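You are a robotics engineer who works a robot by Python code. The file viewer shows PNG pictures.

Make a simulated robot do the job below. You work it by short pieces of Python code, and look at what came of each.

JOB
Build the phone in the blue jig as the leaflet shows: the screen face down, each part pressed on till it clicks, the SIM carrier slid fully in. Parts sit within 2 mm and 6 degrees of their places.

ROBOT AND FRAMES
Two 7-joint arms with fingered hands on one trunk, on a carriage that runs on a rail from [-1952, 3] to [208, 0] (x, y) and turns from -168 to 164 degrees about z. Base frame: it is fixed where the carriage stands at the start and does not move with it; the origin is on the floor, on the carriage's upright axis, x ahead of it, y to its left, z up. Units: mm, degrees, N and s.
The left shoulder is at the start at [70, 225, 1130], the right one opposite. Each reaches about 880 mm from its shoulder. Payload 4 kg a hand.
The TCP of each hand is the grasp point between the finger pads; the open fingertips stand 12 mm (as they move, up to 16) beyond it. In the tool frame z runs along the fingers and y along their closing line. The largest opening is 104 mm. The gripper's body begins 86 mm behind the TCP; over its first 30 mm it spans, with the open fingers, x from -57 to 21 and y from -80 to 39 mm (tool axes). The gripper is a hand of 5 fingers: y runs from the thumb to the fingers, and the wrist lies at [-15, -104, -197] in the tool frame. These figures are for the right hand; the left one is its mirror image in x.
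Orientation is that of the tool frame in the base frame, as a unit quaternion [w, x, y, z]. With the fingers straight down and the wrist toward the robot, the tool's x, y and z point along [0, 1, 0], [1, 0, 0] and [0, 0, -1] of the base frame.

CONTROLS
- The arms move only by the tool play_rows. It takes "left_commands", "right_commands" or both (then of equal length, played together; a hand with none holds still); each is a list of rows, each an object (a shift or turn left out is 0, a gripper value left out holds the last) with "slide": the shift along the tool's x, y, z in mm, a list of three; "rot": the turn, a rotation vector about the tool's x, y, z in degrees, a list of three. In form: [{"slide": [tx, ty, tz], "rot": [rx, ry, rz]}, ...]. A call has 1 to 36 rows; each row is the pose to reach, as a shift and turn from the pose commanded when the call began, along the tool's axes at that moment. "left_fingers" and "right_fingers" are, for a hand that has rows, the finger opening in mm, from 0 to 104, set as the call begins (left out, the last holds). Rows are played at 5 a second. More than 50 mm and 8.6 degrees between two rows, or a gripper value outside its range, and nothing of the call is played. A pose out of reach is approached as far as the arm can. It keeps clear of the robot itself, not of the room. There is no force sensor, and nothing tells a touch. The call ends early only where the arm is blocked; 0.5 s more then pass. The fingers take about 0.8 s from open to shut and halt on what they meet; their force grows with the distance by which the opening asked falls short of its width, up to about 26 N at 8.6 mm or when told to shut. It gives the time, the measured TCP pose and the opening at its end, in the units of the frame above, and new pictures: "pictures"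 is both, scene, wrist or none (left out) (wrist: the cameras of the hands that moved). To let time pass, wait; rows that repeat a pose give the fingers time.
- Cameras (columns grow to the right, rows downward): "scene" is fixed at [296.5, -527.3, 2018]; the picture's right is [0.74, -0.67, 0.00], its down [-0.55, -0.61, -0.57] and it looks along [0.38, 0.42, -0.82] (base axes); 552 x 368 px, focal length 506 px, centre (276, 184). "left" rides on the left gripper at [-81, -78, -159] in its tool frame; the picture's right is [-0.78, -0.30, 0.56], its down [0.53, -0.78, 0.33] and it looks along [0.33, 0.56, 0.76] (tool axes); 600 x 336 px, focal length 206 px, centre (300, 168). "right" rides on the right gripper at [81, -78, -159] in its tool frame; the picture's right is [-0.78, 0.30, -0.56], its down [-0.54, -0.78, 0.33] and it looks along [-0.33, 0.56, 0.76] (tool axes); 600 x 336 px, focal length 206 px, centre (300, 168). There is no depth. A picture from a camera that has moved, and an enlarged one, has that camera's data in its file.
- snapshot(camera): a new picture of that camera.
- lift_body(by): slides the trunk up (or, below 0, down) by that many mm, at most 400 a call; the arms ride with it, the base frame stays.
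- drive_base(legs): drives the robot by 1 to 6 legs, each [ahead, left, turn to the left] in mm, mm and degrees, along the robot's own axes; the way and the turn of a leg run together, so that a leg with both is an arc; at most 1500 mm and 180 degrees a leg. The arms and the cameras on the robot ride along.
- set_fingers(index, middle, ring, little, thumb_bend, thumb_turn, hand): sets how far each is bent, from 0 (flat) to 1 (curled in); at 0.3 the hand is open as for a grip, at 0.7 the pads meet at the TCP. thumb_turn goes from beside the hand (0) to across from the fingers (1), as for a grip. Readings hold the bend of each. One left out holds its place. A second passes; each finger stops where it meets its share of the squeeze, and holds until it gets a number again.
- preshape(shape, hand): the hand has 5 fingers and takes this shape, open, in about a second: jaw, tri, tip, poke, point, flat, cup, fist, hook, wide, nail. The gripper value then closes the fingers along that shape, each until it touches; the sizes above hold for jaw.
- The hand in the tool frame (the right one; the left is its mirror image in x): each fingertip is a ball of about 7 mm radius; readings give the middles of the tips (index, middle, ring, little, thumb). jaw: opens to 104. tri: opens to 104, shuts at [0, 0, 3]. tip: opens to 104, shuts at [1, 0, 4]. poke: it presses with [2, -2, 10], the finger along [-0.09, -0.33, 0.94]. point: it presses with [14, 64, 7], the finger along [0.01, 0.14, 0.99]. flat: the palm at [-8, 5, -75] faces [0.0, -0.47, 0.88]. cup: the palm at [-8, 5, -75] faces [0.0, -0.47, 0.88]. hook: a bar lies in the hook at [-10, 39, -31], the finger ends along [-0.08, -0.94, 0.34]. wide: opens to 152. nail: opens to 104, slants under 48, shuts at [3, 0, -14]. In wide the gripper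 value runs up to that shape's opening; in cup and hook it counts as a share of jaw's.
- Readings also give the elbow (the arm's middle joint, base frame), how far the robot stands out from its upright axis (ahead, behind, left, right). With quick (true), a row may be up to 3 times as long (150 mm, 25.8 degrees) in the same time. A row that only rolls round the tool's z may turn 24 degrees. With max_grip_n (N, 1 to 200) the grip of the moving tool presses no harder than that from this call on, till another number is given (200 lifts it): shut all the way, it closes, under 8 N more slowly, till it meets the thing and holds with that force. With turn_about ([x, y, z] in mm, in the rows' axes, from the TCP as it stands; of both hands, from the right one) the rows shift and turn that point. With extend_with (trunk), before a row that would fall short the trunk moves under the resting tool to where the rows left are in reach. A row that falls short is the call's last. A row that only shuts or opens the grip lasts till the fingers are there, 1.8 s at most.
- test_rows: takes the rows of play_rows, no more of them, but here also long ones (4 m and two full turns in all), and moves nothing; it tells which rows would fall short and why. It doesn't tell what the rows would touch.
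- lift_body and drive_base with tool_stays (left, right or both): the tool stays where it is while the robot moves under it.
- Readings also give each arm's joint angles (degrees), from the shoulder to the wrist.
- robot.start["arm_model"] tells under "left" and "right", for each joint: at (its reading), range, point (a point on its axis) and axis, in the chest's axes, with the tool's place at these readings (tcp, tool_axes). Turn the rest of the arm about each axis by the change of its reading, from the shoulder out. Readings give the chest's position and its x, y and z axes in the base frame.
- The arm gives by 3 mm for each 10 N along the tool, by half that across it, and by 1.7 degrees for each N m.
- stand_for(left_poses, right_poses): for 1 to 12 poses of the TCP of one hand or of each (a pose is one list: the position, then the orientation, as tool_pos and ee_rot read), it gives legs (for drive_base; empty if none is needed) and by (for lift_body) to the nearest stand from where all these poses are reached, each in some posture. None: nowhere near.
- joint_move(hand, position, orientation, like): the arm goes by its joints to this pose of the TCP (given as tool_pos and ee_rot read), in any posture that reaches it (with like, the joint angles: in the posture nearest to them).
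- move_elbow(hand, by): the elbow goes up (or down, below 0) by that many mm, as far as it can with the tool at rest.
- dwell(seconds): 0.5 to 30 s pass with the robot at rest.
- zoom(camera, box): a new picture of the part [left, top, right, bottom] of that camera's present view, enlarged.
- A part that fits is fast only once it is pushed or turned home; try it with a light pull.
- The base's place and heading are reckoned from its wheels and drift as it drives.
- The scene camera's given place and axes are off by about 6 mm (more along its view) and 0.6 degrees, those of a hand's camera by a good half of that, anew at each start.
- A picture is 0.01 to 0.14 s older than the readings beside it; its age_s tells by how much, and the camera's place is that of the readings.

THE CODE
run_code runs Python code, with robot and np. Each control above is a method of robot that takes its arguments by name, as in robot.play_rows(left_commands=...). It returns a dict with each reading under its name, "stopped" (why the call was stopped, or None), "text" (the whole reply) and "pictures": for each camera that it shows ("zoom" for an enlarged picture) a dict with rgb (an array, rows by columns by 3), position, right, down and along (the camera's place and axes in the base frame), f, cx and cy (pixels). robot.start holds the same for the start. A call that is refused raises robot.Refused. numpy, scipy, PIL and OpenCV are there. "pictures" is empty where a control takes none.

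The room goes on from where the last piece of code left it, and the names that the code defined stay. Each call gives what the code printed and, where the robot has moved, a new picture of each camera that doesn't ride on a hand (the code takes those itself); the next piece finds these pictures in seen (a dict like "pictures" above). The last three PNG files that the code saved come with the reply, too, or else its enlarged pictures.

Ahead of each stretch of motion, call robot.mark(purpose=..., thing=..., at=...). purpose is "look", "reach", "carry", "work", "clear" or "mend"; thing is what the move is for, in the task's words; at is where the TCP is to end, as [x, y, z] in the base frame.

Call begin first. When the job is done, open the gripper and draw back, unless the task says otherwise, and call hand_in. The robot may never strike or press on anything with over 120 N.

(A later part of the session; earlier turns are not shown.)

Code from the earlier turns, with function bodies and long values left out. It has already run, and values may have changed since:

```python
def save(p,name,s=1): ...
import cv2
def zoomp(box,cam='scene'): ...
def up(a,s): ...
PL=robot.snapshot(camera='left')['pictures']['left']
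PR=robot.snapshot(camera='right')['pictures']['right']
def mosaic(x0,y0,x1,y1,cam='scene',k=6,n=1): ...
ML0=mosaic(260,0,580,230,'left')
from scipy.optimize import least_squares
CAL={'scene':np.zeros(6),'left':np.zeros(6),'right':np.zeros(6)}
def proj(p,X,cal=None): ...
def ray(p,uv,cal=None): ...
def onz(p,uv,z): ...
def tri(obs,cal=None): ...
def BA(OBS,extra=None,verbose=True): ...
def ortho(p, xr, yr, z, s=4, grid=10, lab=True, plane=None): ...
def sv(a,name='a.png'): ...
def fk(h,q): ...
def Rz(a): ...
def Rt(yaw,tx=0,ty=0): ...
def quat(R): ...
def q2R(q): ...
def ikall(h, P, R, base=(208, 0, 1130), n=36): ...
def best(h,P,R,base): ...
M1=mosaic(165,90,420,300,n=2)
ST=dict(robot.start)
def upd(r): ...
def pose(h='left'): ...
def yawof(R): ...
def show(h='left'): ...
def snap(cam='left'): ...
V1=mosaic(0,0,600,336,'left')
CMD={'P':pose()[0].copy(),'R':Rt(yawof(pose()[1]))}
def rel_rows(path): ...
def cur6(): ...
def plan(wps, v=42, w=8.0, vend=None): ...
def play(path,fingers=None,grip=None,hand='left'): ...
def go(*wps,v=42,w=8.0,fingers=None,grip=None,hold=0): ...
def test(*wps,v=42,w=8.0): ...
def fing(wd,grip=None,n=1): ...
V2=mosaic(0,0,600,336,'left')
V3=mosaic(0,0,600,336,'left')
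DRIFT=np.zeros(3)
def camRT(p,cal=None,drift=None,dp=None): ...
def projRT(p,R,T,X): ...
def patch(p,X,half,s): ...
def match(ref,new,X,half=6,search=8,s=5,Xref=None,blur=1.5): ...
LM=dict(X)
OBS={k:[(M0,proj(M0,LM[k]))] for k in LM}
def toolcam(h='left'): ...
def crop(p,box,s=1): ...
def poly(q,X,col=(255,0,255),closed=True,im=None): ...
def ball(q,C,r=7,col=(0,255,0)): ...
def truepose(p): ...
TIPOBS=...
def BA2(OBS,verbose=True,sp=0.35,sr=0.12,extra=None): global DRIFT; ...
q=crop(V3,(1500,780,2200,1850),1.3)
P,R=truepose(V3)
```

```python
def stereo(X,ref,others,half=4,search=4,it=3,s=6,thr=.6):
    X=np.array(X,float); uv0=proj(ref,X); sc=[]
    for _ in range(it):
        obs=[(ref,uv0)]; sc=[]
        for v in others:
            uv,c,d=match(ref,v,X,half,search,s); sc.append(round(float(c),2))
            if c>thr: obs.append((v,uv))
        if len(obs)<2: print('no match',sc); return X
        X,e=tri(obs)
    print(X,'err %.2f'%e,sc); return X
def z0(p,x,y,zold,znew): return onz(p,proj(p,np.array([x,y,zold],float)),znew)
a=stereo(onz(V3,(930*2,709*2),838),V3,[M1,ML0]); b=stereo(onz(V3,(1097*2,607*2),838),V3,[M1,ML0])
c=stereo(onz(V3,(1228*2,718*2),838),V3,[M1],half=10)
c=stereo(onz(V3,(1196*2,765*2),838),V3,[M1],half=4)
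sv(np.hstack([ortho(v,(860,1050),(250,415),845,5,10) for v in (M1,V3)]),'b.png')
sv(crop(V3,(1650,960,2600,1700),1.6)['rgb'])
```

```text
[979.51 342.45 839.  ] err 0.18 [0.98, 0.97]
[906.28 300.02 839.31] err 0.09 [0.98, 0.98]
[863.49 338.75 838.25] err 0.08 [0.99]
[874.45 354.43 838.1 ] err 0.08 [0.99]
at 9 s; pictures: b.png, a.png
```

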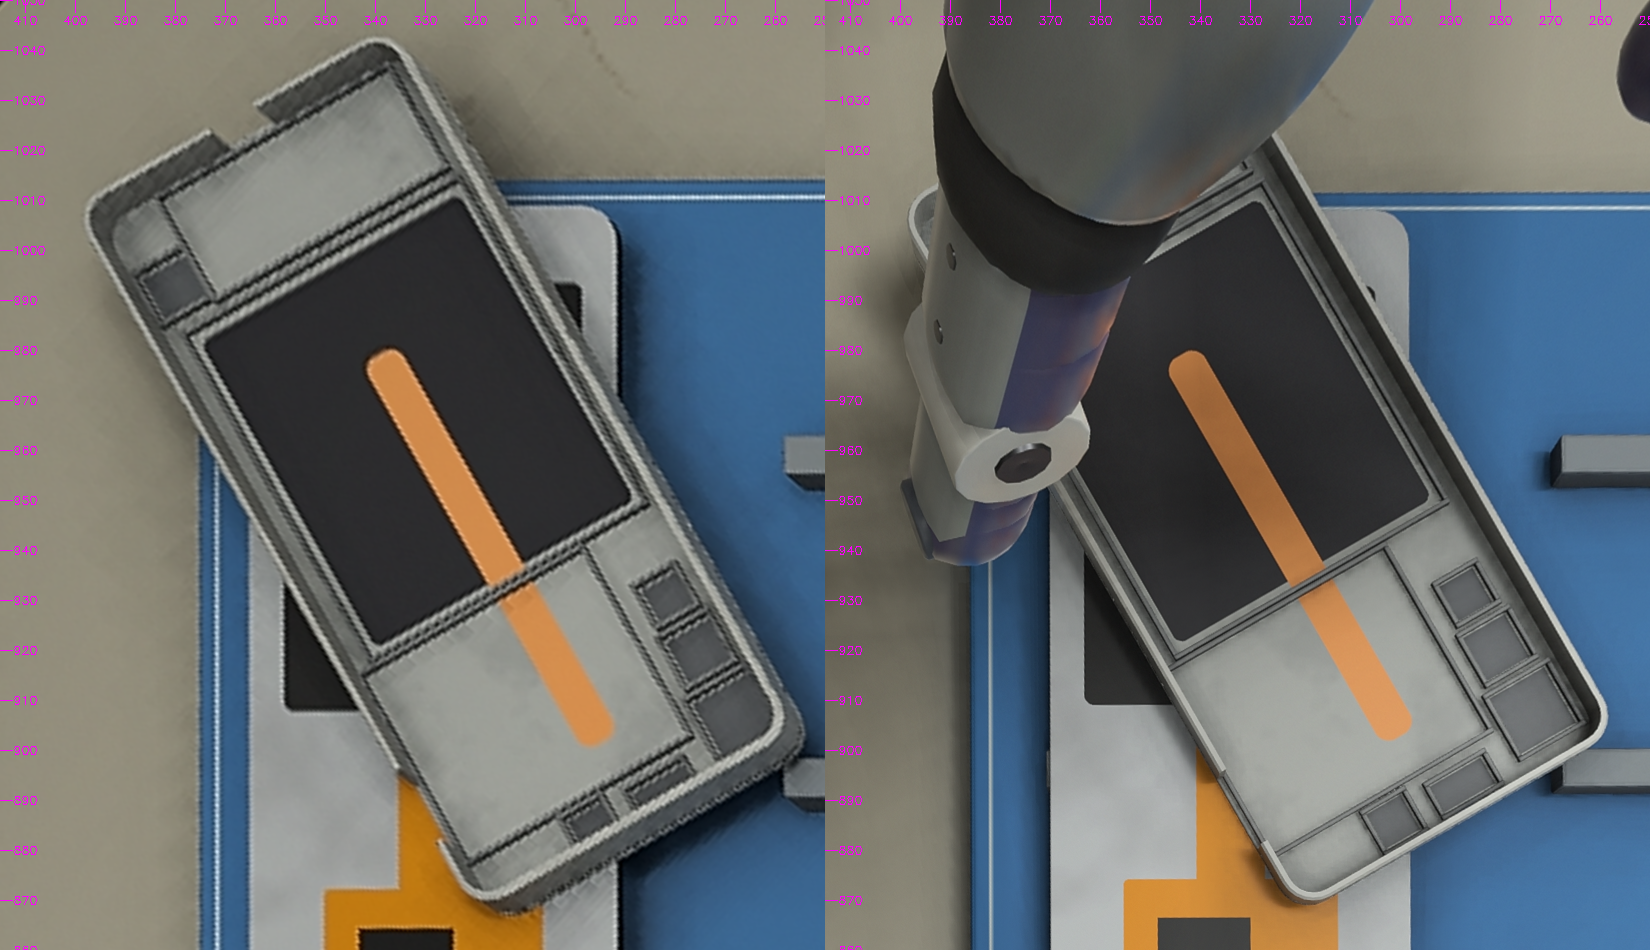

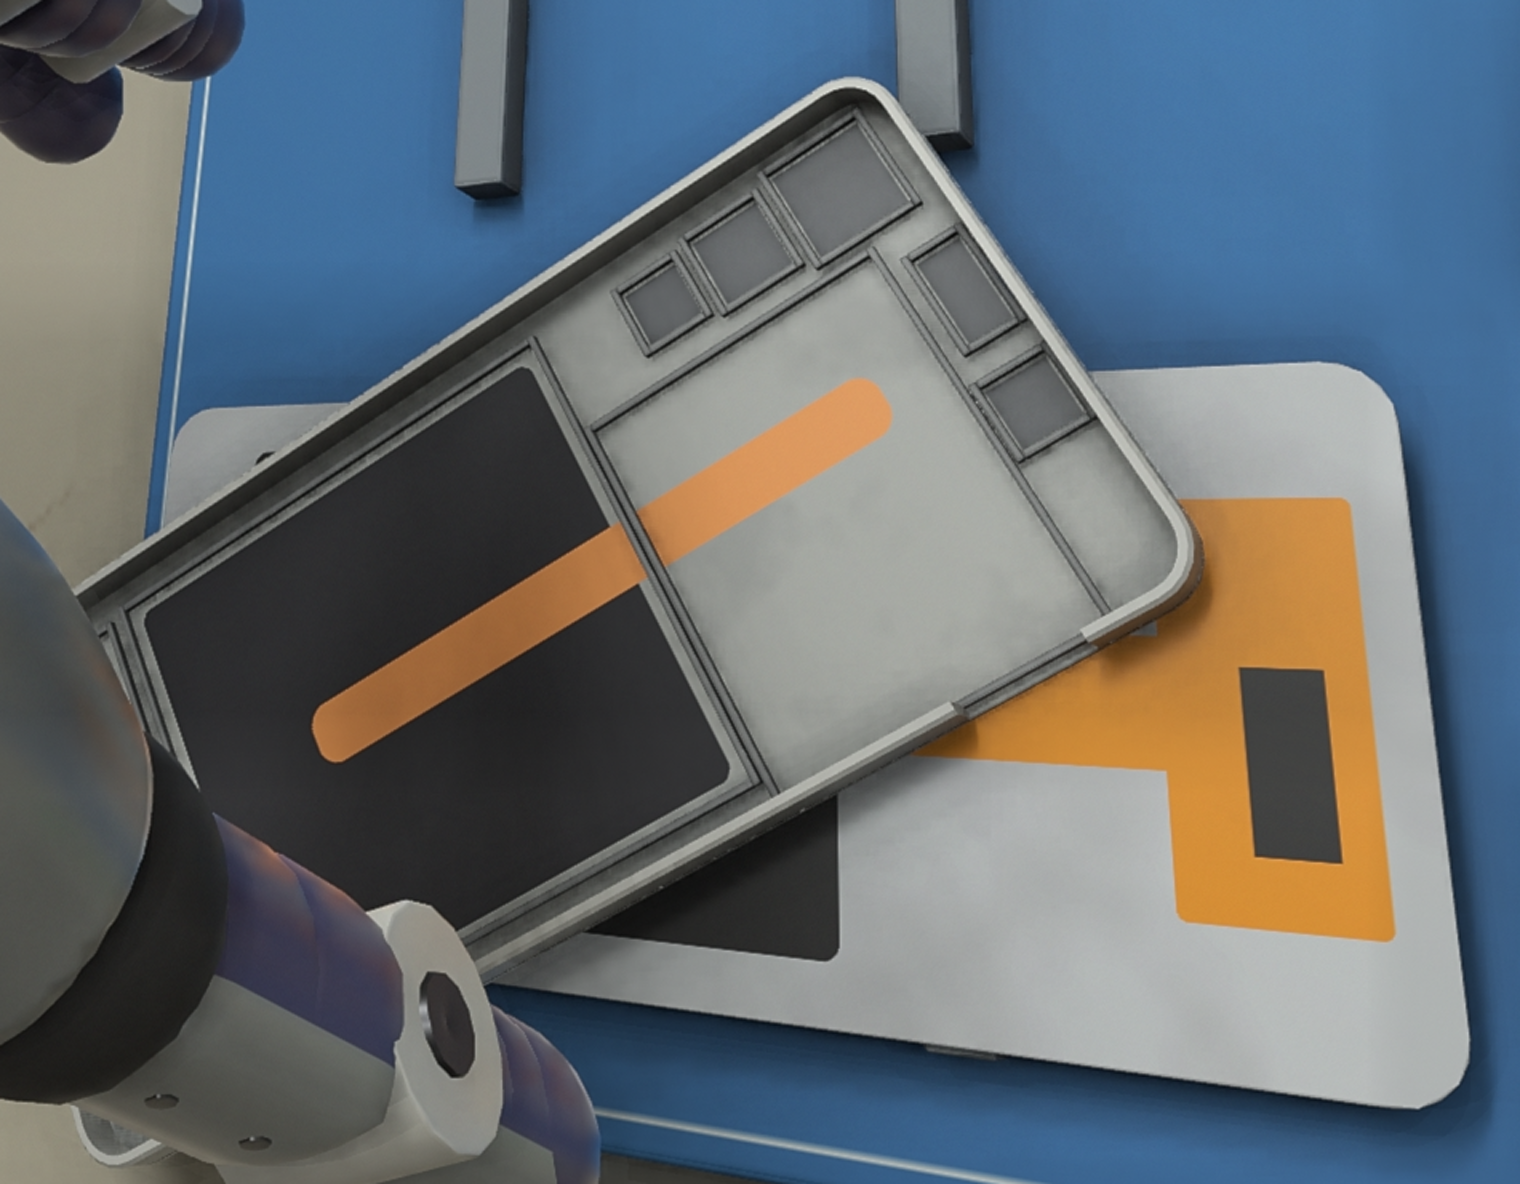

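```python
def rrect(cx,cy,ang,Ln,Wd,r,z,n=8):
    pts=[]
    for k,(sx,sy) in enumerate(((1,1),(-1,1),(-1,-1),(1,-1))):
        for t in np.linspace(0,np.pi/2,n): pts.append([sx*(Ln/2-r)+r*np.cos(t+k*np.pi/2),sy*(Wd/2-r)+r*np.sin(t+k*np.pi/2),0])
    return np.array(pts)@Rz(ang).T+[cx,cy,z]
TIPS=[]
def look(box=(200,60,520,336),n=1):
    v=mosaic(*box,'left',n=n); v['pose']=pose(); v['tips']=np.array(ST['left_fingertips']); v['w']=ST['left_grip_width']; TIPS.append((ST['left_shape'],v['w'],v['tips'][[0,1,4]])); return v
def drawtips(q,ids=(0,1,4)):
    P,R=truepose(q)
    for i in ids: ball(q,P+R@q['tips'][i])
go([956,327.6,872,-60],fingers=85,grip=10); show()
V4=look((200,0,600,336))
q=crop(V4,(0,500,1500,2016)); drawtips(q); poly(q,rrect(956.6,328,30,163,74,8,845.5)); sv(q['rgb'])
```

```text
t 9.4 at [955.2 326.4 874.6] err [-0.8 -1.2  2.6] rot err [-0.06  0.22  0.02] w 86.6
t 9.4 left [955.2 326.4 874.6] yaw -59.98 z-axis [-0.0039, -0.001, -1.0] w 86.6 tri 
 q [53.4, 90.6, -66.7, 55.2, 133.6, -63.8, -71.6] elbow [602.2, 403.5, 1127.0] chest [198.0, -0.1, 1130.1] 
 tips [[-7.9, 48.9, 4.3], [9.1, 48.9, 4.3], [25.3, -7.4, -55.3], [35.8, -8.9, -61.9], [-0.2, -50.7, 3.0]]
at 9 s; pictures: scene, a.png
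```

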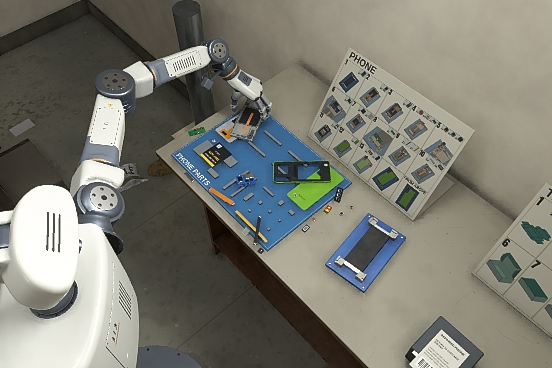

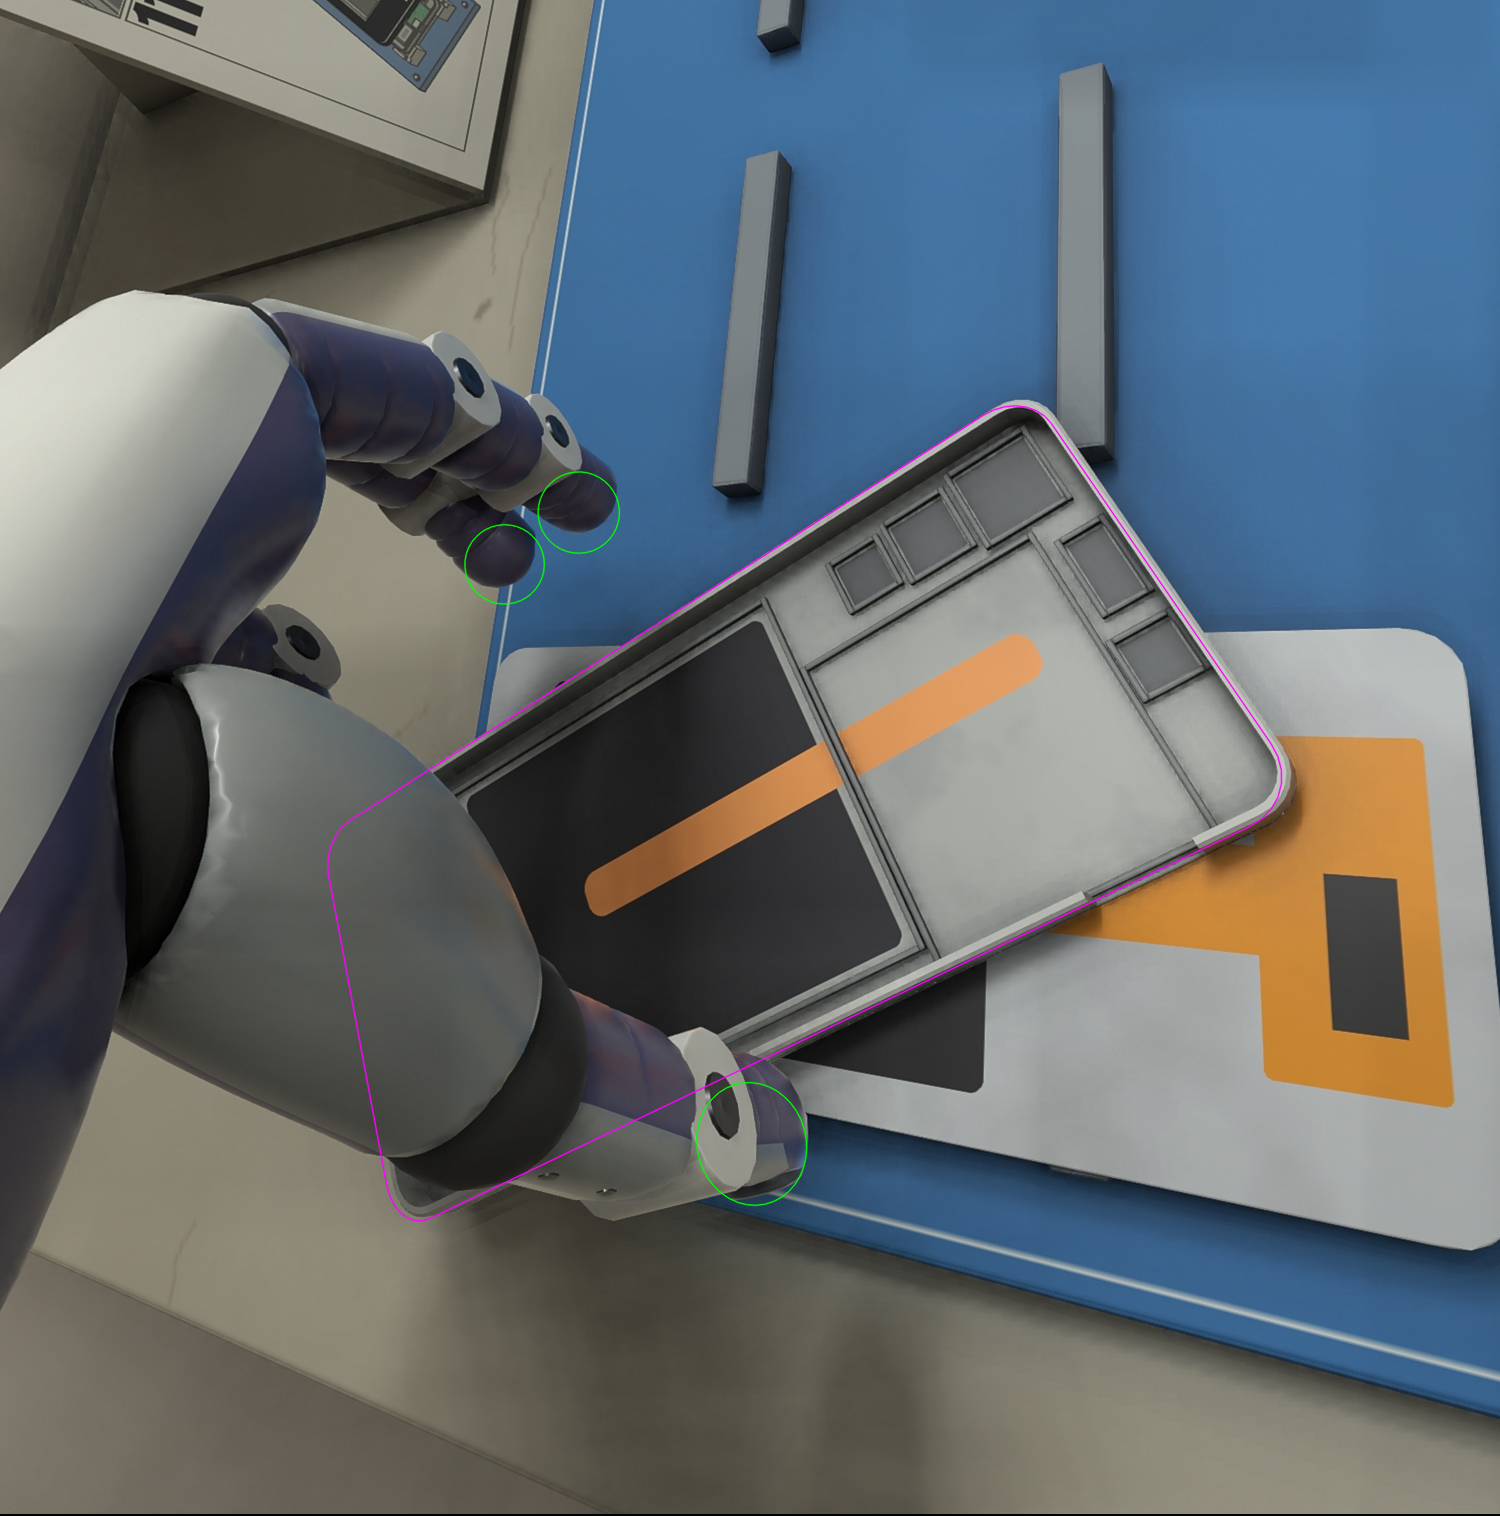

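```python
for v in (V1,V2,V3,V4):
    P,R=v['pose']; camRT(v); print(R.T@(v['position']-P),(R.T@v['_R']).round(4).tolist())
print(robot.snapshot(camera='left')['text'])
print(ST['left_bend'])
```

```text
[ -80.63  -77.82 -159.3 ] [[-0.7763, 0.5343, 0.3345], [-0.2952, -0.777, 0.5559], [0.5569, 0.3328, 0.761]]
[ -82.48  -77.13 -160.09] [[-0.7755, 0.5366, 0.3327], [-0.297, -0.7751, 0.5577], [0.5571, 0.3337, 0.7605]]
[ -82.35  -79.61 -158.22] [[-0.7778, 0.5328, 0.3335], [-0.295, -0.7779, 0.5549], [0.555, 0.3332, 0.7622]]
[ -83.54  -78.91 -159.6 ] [[-0.7763, 0.5353, 0.3328], [-0.2953, -0.7754, 0.5582], [0.5568, 0.3351, 0.76]]
taken
[0.37, 0.37, 0.95, 0.96, 0.37, 0.98]
at 9 s; pictures: none, as the robot has not moved
```

```python
Rl=q2R(robot.start['left_ee_rot']); camRT(PL); camRT(PR); Rr=q2R(robot.start['right_ee_rot'])
print(Rl.T@(PL['position']-robot.start['left_tool_pos']),Rr.T@(PR['position']-robot.start['right_tool_pos']))
CT=np.array([-80.7,-78.0,-159.3]); A=np.array([[-0.7763,0.5347,0.3335],[-0.2958,-0.7765,0.5563],[0.5565,0.3333,0.761]]); u,s,vt=np.linalg.svd(A); CR=u@vt
def vpose(v):
    camRT(v); R=v['_R']@CR.T; return np.array(v['position'])-R@CT,R
for v in (V1,V2,V3,V4,ML0): v['pose']=vpose(v); print(v['pose'][0],yawof(v['pose'][1]),v['pose'][1][:,2].round(4).tolist())
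TIPOBS[0][0]['pose']=V3['pose']
def look(box=(200,0,600,336),n=1):
    v=mosaic(*box,'left',n=n); v['pose']=vpose(v); v['tips']=np.array(ST['left_fingertips']); v['w']=ST['left_grip_width']; TIPS.append((ST['left_shape'],v['w'],v['tips'][[0,1,4]])); return v
def addview(v,refs,keys=None,search=3,thr=.8):
    s=''
    for k in (keys or list(OBS)):
        bestm=None
        for p,uv0 in OBS[k]:
            if not any(p is r for r in refs): continue
            Xr=onz(p,uv0,LM[k][2])
            uv,sc,d=match(p,v,LM[k],half=5 if k[:3] in('cam','sim','sen','ear','mot') or k[0]=='s' and k[1] in 'NF' else 7,search=search,Xref=Xr)
            if sc>thr and(bestm is None or sc>bestm[1]): bestm=(uv,sc,d)
        if bestm: OBS[k].append((v,bestm[0])); s+='%s %.2f %s; '%(k,bestm[1],bestm[2][:2].round(1))
    print(s)
def newlm(k,X,ref): LM[k]=np.array(X,float); OBS[k]=[(ref,proj(ref,LM[k]))]
for k,Xw in(('or1',a),('or2',b),('fx1',[863.49,338.75,838.25]),('fx2',c)):
    newlm(k,Xw,V3); addview(M1,[V3],[k])
addview(V4,[V3])
BA2(OBS,False)
q=crop(V4,(0,500,1500,2016)); drawtips(q); poly(q,rrect(956.6,328,30,163,74,8,845.5)); sv(q['rgb'])
```

```text
[ -80.46  -78.59 -159.87] [  80.28  -77.92 -158.3 ]
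[ 803.3  -148.37 1117.13] -36.10372606112865 [0.0002, 0.0006, -1.0]
[ 869.21  128.69 1011.79] -49.991884146167315 [0.0041, -0.0034, -1.0]
[932.86 327.52 925.81] -62.71179515972963 [-0.0014, -0.0016, -1.0]
[952.37 325.36 875.04] -60.03095584579701 [-0.0032, -0.003, -1.0]
[ 575.17  238.04 1117.56] 0.020929188991717737 [-0.0012, 0.0007, -1.0]
or1 0.99 [-0.1 -0. ]; 
or2 0.99 [ 0.1 -0.1]; 
fx1 0.99 [0.1 0.8]; 
fx2 0.99 [ 0.1 -0. ]; 
qr 1.00 [-0.4 -2.2]; sens 0.99 [-0.7 -1.4]; bqr 0.99 [-0.7 -1.4]; b32 0.99 [-0.8 -1.5]; mb1 0.99 [-0.8 -1.8]; mb2 0.98 [-0.8 -1.7]; mb3 0.99 [-0.8 -1.7]; or1 0.99 [-0.6 -1.5]; or2 0.99 [-0.6 -1.5]; fx1 0.99 [-0.7  0.6]; fx2 1.00 [-0.6 -1.4]; 
rms 0.87 
left [ 0.48 -2.45  7.8   0.25  0.13  0.17] [0.53 0.52 1.11 0.08 0.09 0.09] 
scene [ 1.35  1.28 -5.83  0.7  -0.32 -0.06] right [ 0.69 -4.79 -2.38  0.2  -0.26 -0.28] drift [ 0.73 -3.02  0.04] tipres [ 0.45 -0.45  0.91 -0.35 -1.53  0.05]
dp [[ 0.03  0.02  0.03  0.02  0.01  0.06]
 [ 0.02  0.02  0.16  0.03 -0.03  0.02]
 [-0.03 -0.08  0.06 -0.   -0.04 -0.05]
 [-0.65  0.27 -0.38  0.12  0.11  0.03]
 [ 0.13 -1.33  0.15 -0.2  -0.01  0.01]
 [ 0.29  0.37 -0.07  0.02 -0.01  0.  ]]
matNR [698.03 -46.87 827.78] [0.84 0.65 1.08] 3 0.08
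sNL [ 788.02 -188.7   832.41] [0.88 0.65 1.06] 5 0.14
bqr [815.65 307.02 839.42] [0.8  0.52 1.04] 4 0.03
at 9 s; pictures: a.png
```

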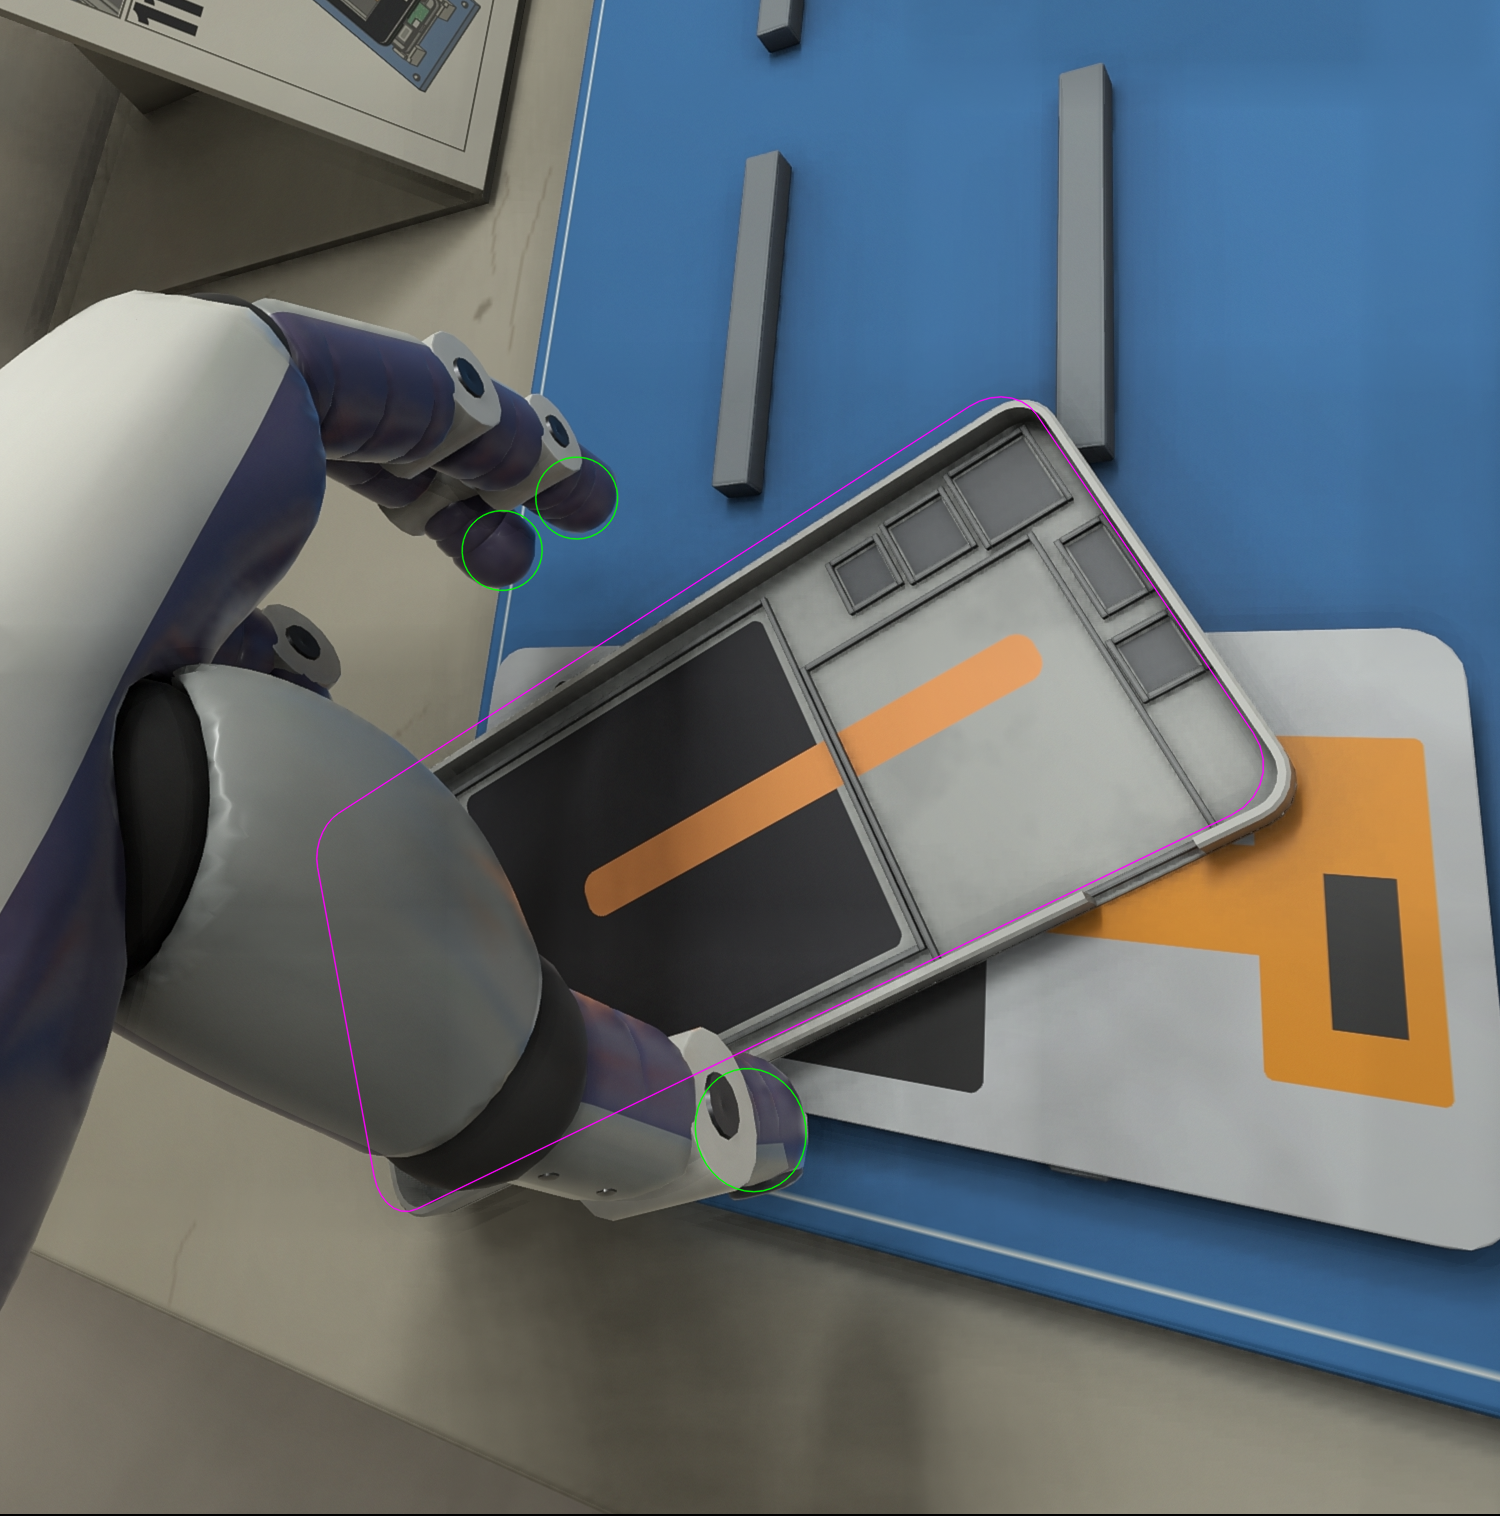

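```python
OBS['fx1']=OBS['fx1'][:1]
print(robot.test_rows(left_commands=[{'slide':[0,0,0]}]))
print([ (CMD['P']+CMD['R']@t).round(1).tolist() for t in np.array(ST['left_fingertips'])])
r=upd(robot.dwell(seconds=0.5)); show()
p=snap(); print(vpose(p)[0], p['position'], V4['position'])
```

```text
{'stopped': None, 'text': 'every row is in reach\nleft fingertips at the last pose, as now bent (base frame): [[972.0, 281.0, 868.0], [988.0, 290.0, 868.0], [974.0, 347.0, 927.0], [982.0, 354.0, 934.0], [930.0, 372.0, 869.0]]', 'every row is in reach': '', 'left fingertips at the last pose, as now bent (base frame)': [[972.0, 281.0, 868.0], [988.0, 290.0, 868.0], [974.0, 347.0, 927.0], [982.0, 354.0, 934.0], [930.0, 372.0, 869.0]], 'pictures': {}}
[[973.6, 281.3, 867.7], [988.3, 289.8, 867.7], [974.2, 346.7, 927.3], [982.6, 353.2, 933.9], [930.5, 371.4, 869.0]]
t 9.9 left [955.1 326.4 874.7] yaw -60.09 z-axis [-0.0033, -0.003, -1.0] w 86.7 tri 
 q [53.4, 90.7, -66.7, 55.4, 133.6, -63.7, -71.6] elbow [602.2, 403.5, 1127.0] chest [198.1, -0.1, 1130.0] 
 tips [[-7.9, 48.9, 4.3], [9.1, 48.9, 4.3], [25.3, -7.4, -55.3], [35.8, -8.9, -61.9], [-0.2, -50.7, 3.0]]
[952.26 325.46 875.08] [ 843.8  353.1 1034.6] [ 844.   353.1 1034.6]
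at 10 s; pictures: scene
```

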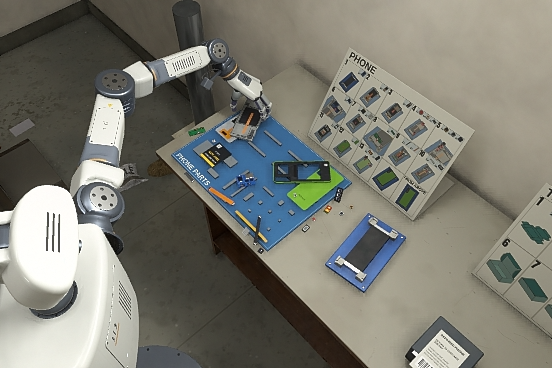

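```python
RAW={id(v):(np.array(v['position']),v['_R'].copy()) for v in (V1,V2,V3,V4,ML0)}
tp={id(V1):([803.1,-148.5,1117.1],q2R([0.0,0.892,0.453,0.0])),id(ML0):(robot.start['left_tool_pos'],Rl)}
def fromz(yaw,z):
    z=np.array(z)/np.linalg.norm(z); y=np.array([np.cos(np.radians(yaw)),np.sin(np.radians(yaw)),0]); y[2]=-(y[:2]@z[:2])/z[2]; y/=np.linalg.norm(y); return np.array([np.cross(y,z),y,z]).T
tp[id(V2)]=([869.9,130.8,1010.9],fromz(-49.87,[0.0033,-0.0031,-1])); tp[id(V3)]=([935.3,326.6,927.1],fromz(-62.82,[0.0005,-0.0019,-1])); tp[id(V4)]=([955.15,326.4,874.65],fromz(-60.03,[-0.0036,-0.002,-1]))
def setpose(v,P,R):
    v['pose']=(np.array(P,float),R); v['position']=np.array(P)+R@CT; v['_R']=R@CR
for v in (V1,V2,V3,V4,ML0): setpose(v,*tp[id(v)])
setpose(TIPOBS[0][0],*tp[id(V3)])
BA2(OBS,False)
```

```text
rms 0.36 
left [ 0.72 -2.06  8.05  0.37  0.09  0.4 ] [0.49 0.51 1.08 0.08 0.09 0.09] 
scene [-2.1   3.41 -7.73  0.73 -0.09  0.16] right [ 0.67 -2.97 -2.44  0.09 -0.16 -0.07] drift [ 1.4  -0.13  0.06] tipres [ 0.24 -0.31  0.74 -0.08 -1.04  0.23]
dp [[ 0.02  0.01  0.02  0.02  0.01  0.03]
 [ 0.05  0.25  0.1   0.09 -0.01  0.05]
 [-0.   -0.01  0.16  0.07 -0.02 -0.01]
 [-0.14 -0.7  -0.15 -0.04  0.04 -0.13]
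 [ 0.02  0.19 -0.77 -0.08  0.05  0.09]
 [ 0.06  0.02  0.36 -0.   -0.01 -0.03]]
matNR [698.9  -45.56 826.84] [0.8  0.67 1.05] 3 0.1
sNL [ 788.45 -187.92  831.39] [0.82 0.71 1.01] 5 0.22
bqr [818.34 308.18 838.64] [0.75 0.46 1.01] 4 0.04
at 10 s; pictures: none, as the robot has not moved
```

```python
def look(box=(200,0,600,336),n=1):
    v=mosaic(*box,'left',n=n); camRT(v); v['raw']=vpose(v); setpose(v,*pose()); v['tips']=np.array(ST['left_fingertips']); v['w']=ST['left_grip_width']; TIPS.append((ST['left_shape'],v['w'],v['tips'][[0,1,4]])); return v
def oview(p,C,ang,hx,hy,s=8,z=None,grid=10,outl=()):
    # top view in a part's frame: up = direction ang, centred on C
    C=np.array(C,float); z=C[2] if z is None else z
    a=np.arange(hx*s,-hx*s-1,-1)/s; b=np.arange(hy*s,-hy*s-1,-1)/s; Bg,Ag=np.meshgrid(b,a)
    P=np.stack([Ag,Bg,0*Ag],-1)@Rz(ang).T+[C[0],C[1],z]; uv=proj(p,P).astype(np.float32)
    im=cv2.remap(p['rgb'],uv[...,0],uv[...,1],cv2.INTER_CUBIC).copy()
    if grid:
        for x in range(-int(hx//grid)*grid,int(hx)+1,grid):
            v=int(round((hx-x)*s)); cv2.line(im,(0,v),(10,v),(255,0,255),1); cv2.putText(im,str(x),(11,v+4),0,0.4,(255,0,255),1)
        for y in range(-int(hy//grid)*grid,int(hy)+1,grid):
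            u=int(round((hy-y)*s)); cv2.line(im,(u,0),(u,10),(255,0,255),1); cv2.putText(im,str(y),(u-8,22),0,0.4,(255,0,255),1)
    for o in outl:
        R,T=camRT(p); o=np.asarray(o,float); o=T+(o-T)*((z-T[2])/(o[:,2]-T[2]))[:,None]
        l=(o-[C[0],C[1],z])@Rz(ang); cv2.polylines(im,[np.round(np.stack([(hy-l[:,1])*s,(hx-l[:,0])*s],-1)*16).astype(np.int32)],True,(255,0,255),1,cv2.LINE_AA,4)
    return im
print(LM['or1'],LM['or2'],LM['fx2'])
C=[956.8,328.6,843.4]
sv(np.hstack([oview(v,C,210,90,45,6,outl=[rrect(C[0],C[1],210,164,74,8,C[2])]) for v in (M1,V3,V4)]))
```

```text
[979.98 342.66 837.34] [906.53 300.52 837.43] [874.94 355.19 836.17]
at 10 s; pictures: a.png
```

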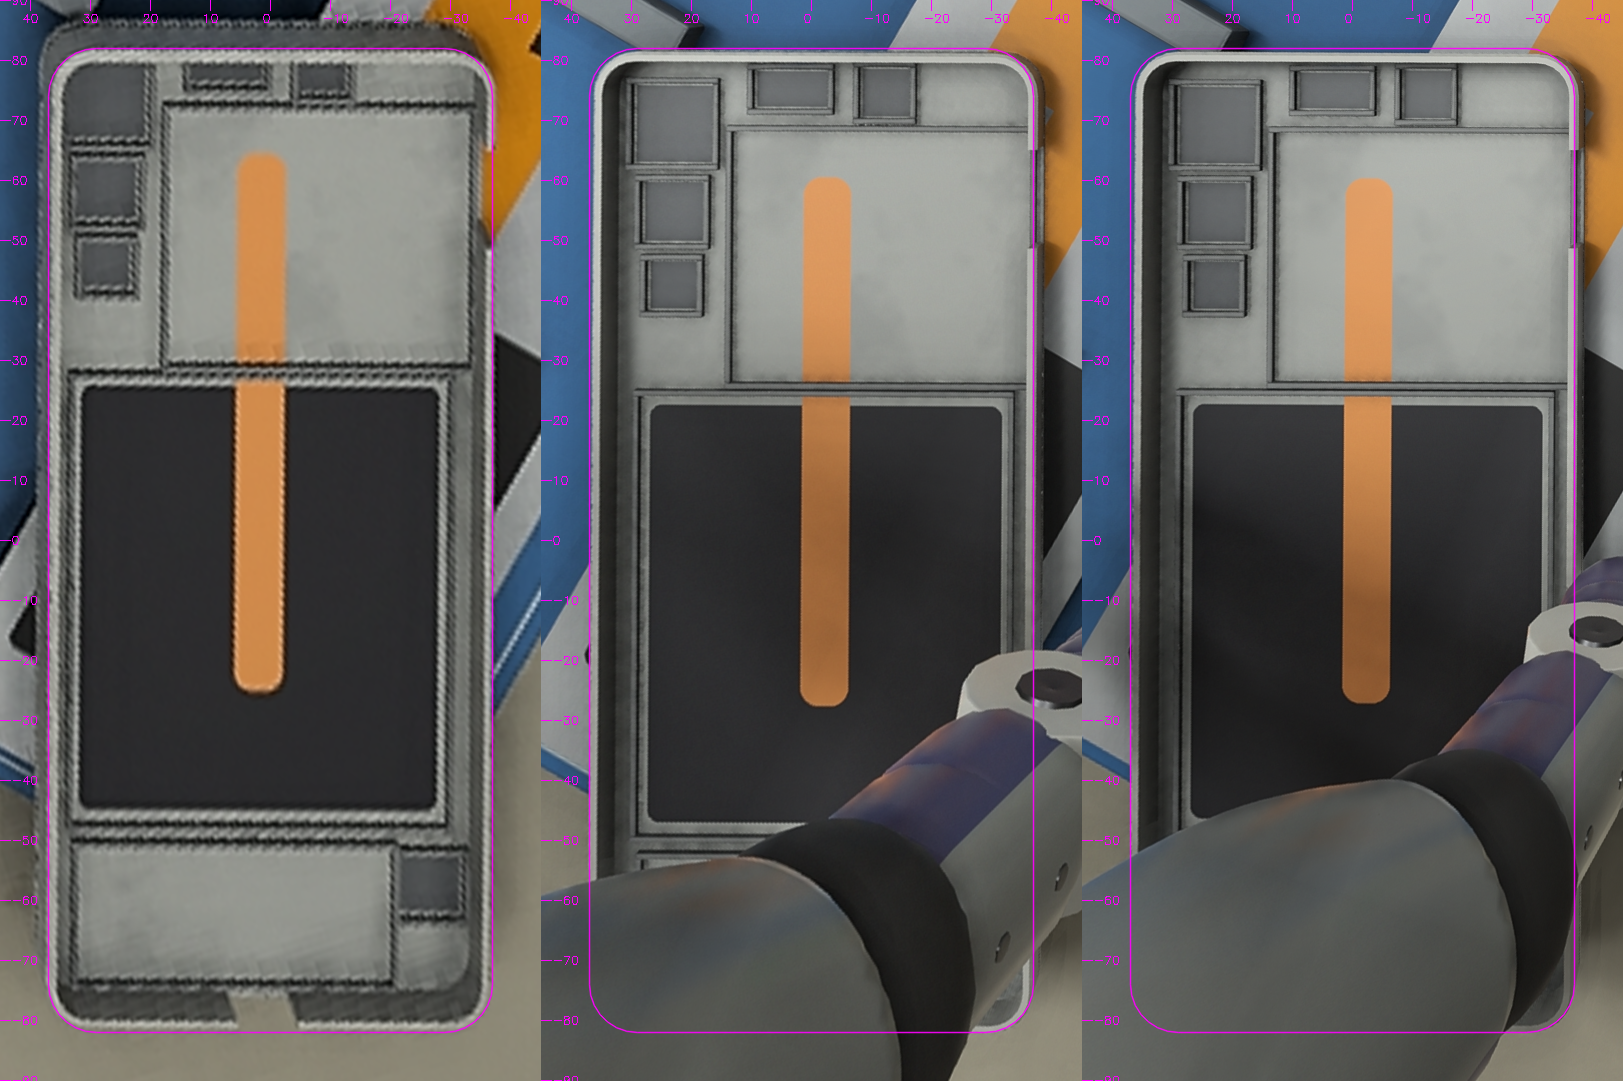

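```python
def off():
    return pose()[0]-CMD['P']
OFF=off()+V4['dp'][:3]
def goT(*wps,**kw):
    return go(*[list(np.array(w[:3],float)-OFF)+list(w[3:]) for w in wps],**kw)
goT([956.8,329,848.5,-60.3],v=14)
fing(0,10)
V5=look()
q=crop(V5,(0,500,1500,2016)); drawtips(q); poly(q,rrect(956.8,329,209.7,163,74,7,843.7)); sv(q['rgb'])
```

```text
t 11.0 at [956.2 330.8 846.1] err [-1.44  0.62  0.66] rot err [-0.25  0.05  0.21] w 86.7
w 74.0 [[-9.7, 43.7, 4.3], [9.4, 44.8, 3.7], [25.3, -7.4, -55.3], [35.8, -8.9, -61.9], [-0.1, -43.8, 2.9]] [-1.74  0.82  0.86]
at 16 s; pictures: scene, a.png
```

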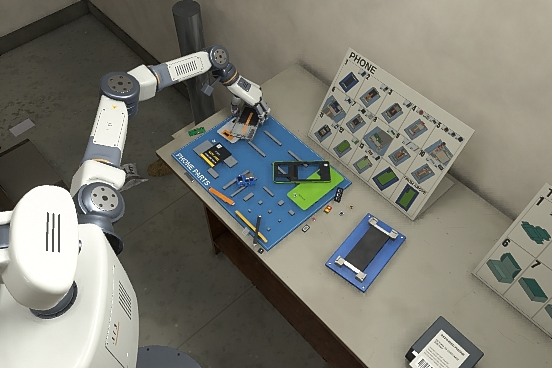

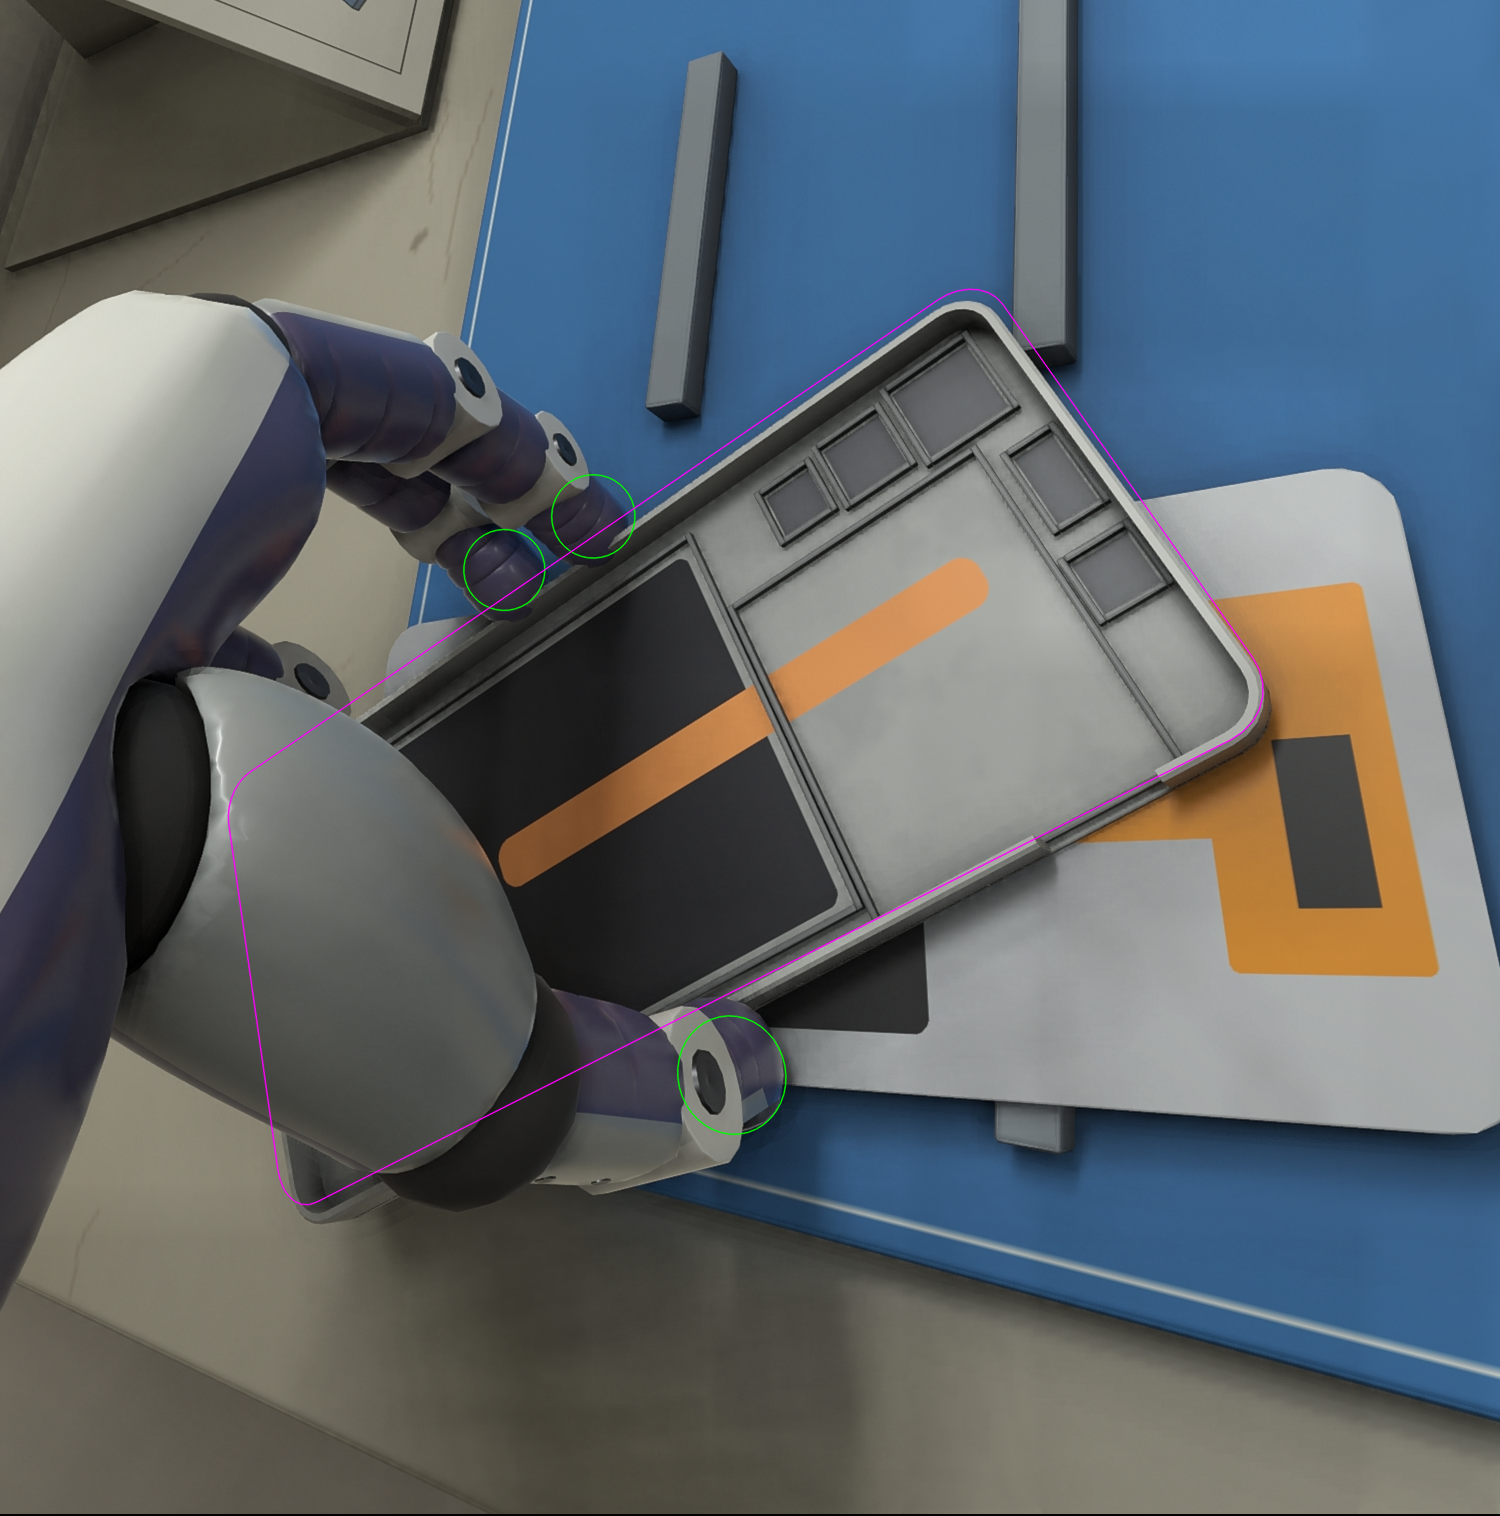

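```python
print(V5['pose'][0],V5['raw'][0])
addview(V5,[V3,V4],keys=['qr','sens','bqr','b32','bLi','mb1','mb2','mb3','ald','ear'],search=4)
BA2(OBS,False)
robot.mark(purpose='carry',thing='mid frame',at=[925,228,848])
c6=cur6(); go([c6[0],c6[1],c6[2]+40,-60.3],v=20)
V6=look()
sv(crop(V6,(0,500,1500,2016))['rgb'])
```

```text
[955.9 331.  846.3] [954.23 330.84 847.83]
qr 1.00 [-1.3  2. ]; sens 0.99 [ 0.2 -0.2]; bqr 0.99 [0.3 0.2]; 
rms 0.39 
left [ 0.66 -1.99  7.95  0.4   0.11  0.37] [0.49 0.5  1.08 0.07 0.09 0.08] 
scene [-2.03  3.03 -8.32  0.71 -0.08  0.15] right [ 0.84 -2.91 -2.56  0.08 -0.15 -0.08] drift [ 1.25 -0.09  0.05] tipres [ 0.23 -0.29  0.74 -0.08 -1.12  0.16]
dp [[ 0.02  0.01  0.02  0.01  0.01  0.03]
 [ 0.03  0.2   0.13  0.08 -0.01  0.03]
 [-0.01 -0.01  0.1   0.09  0.01 -0.02]
 [-0.14 -0.84 -0.23 -0.01  0.03 -0.14]
 [ 0.05  0.13 -1.04 -0.07  0.03  0.08]
 [ 0.09 -0.06  0.1   0.01 -0.03 -0.04]
 [-0.04  0.21  0.44 -0.08  0.05  0.04]]
matNR [698.79 -45.78 826.62] [0.79 0.66 1.02] 3 0.1
sNL [ 788.34 -188.24  831.29] [0.82 0.68 1.  ] 5 0.2
bqr [818.29 308.12 838.31] [0.74 0.44 0.98] 5 0.07
t 17.1 at [957.3 330.2 887.8] err [-0.34  0.02  2.36] rot err [-0.14  0.08  0.21] w 35.1
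at 18 s; pictures: scene, a.png
```

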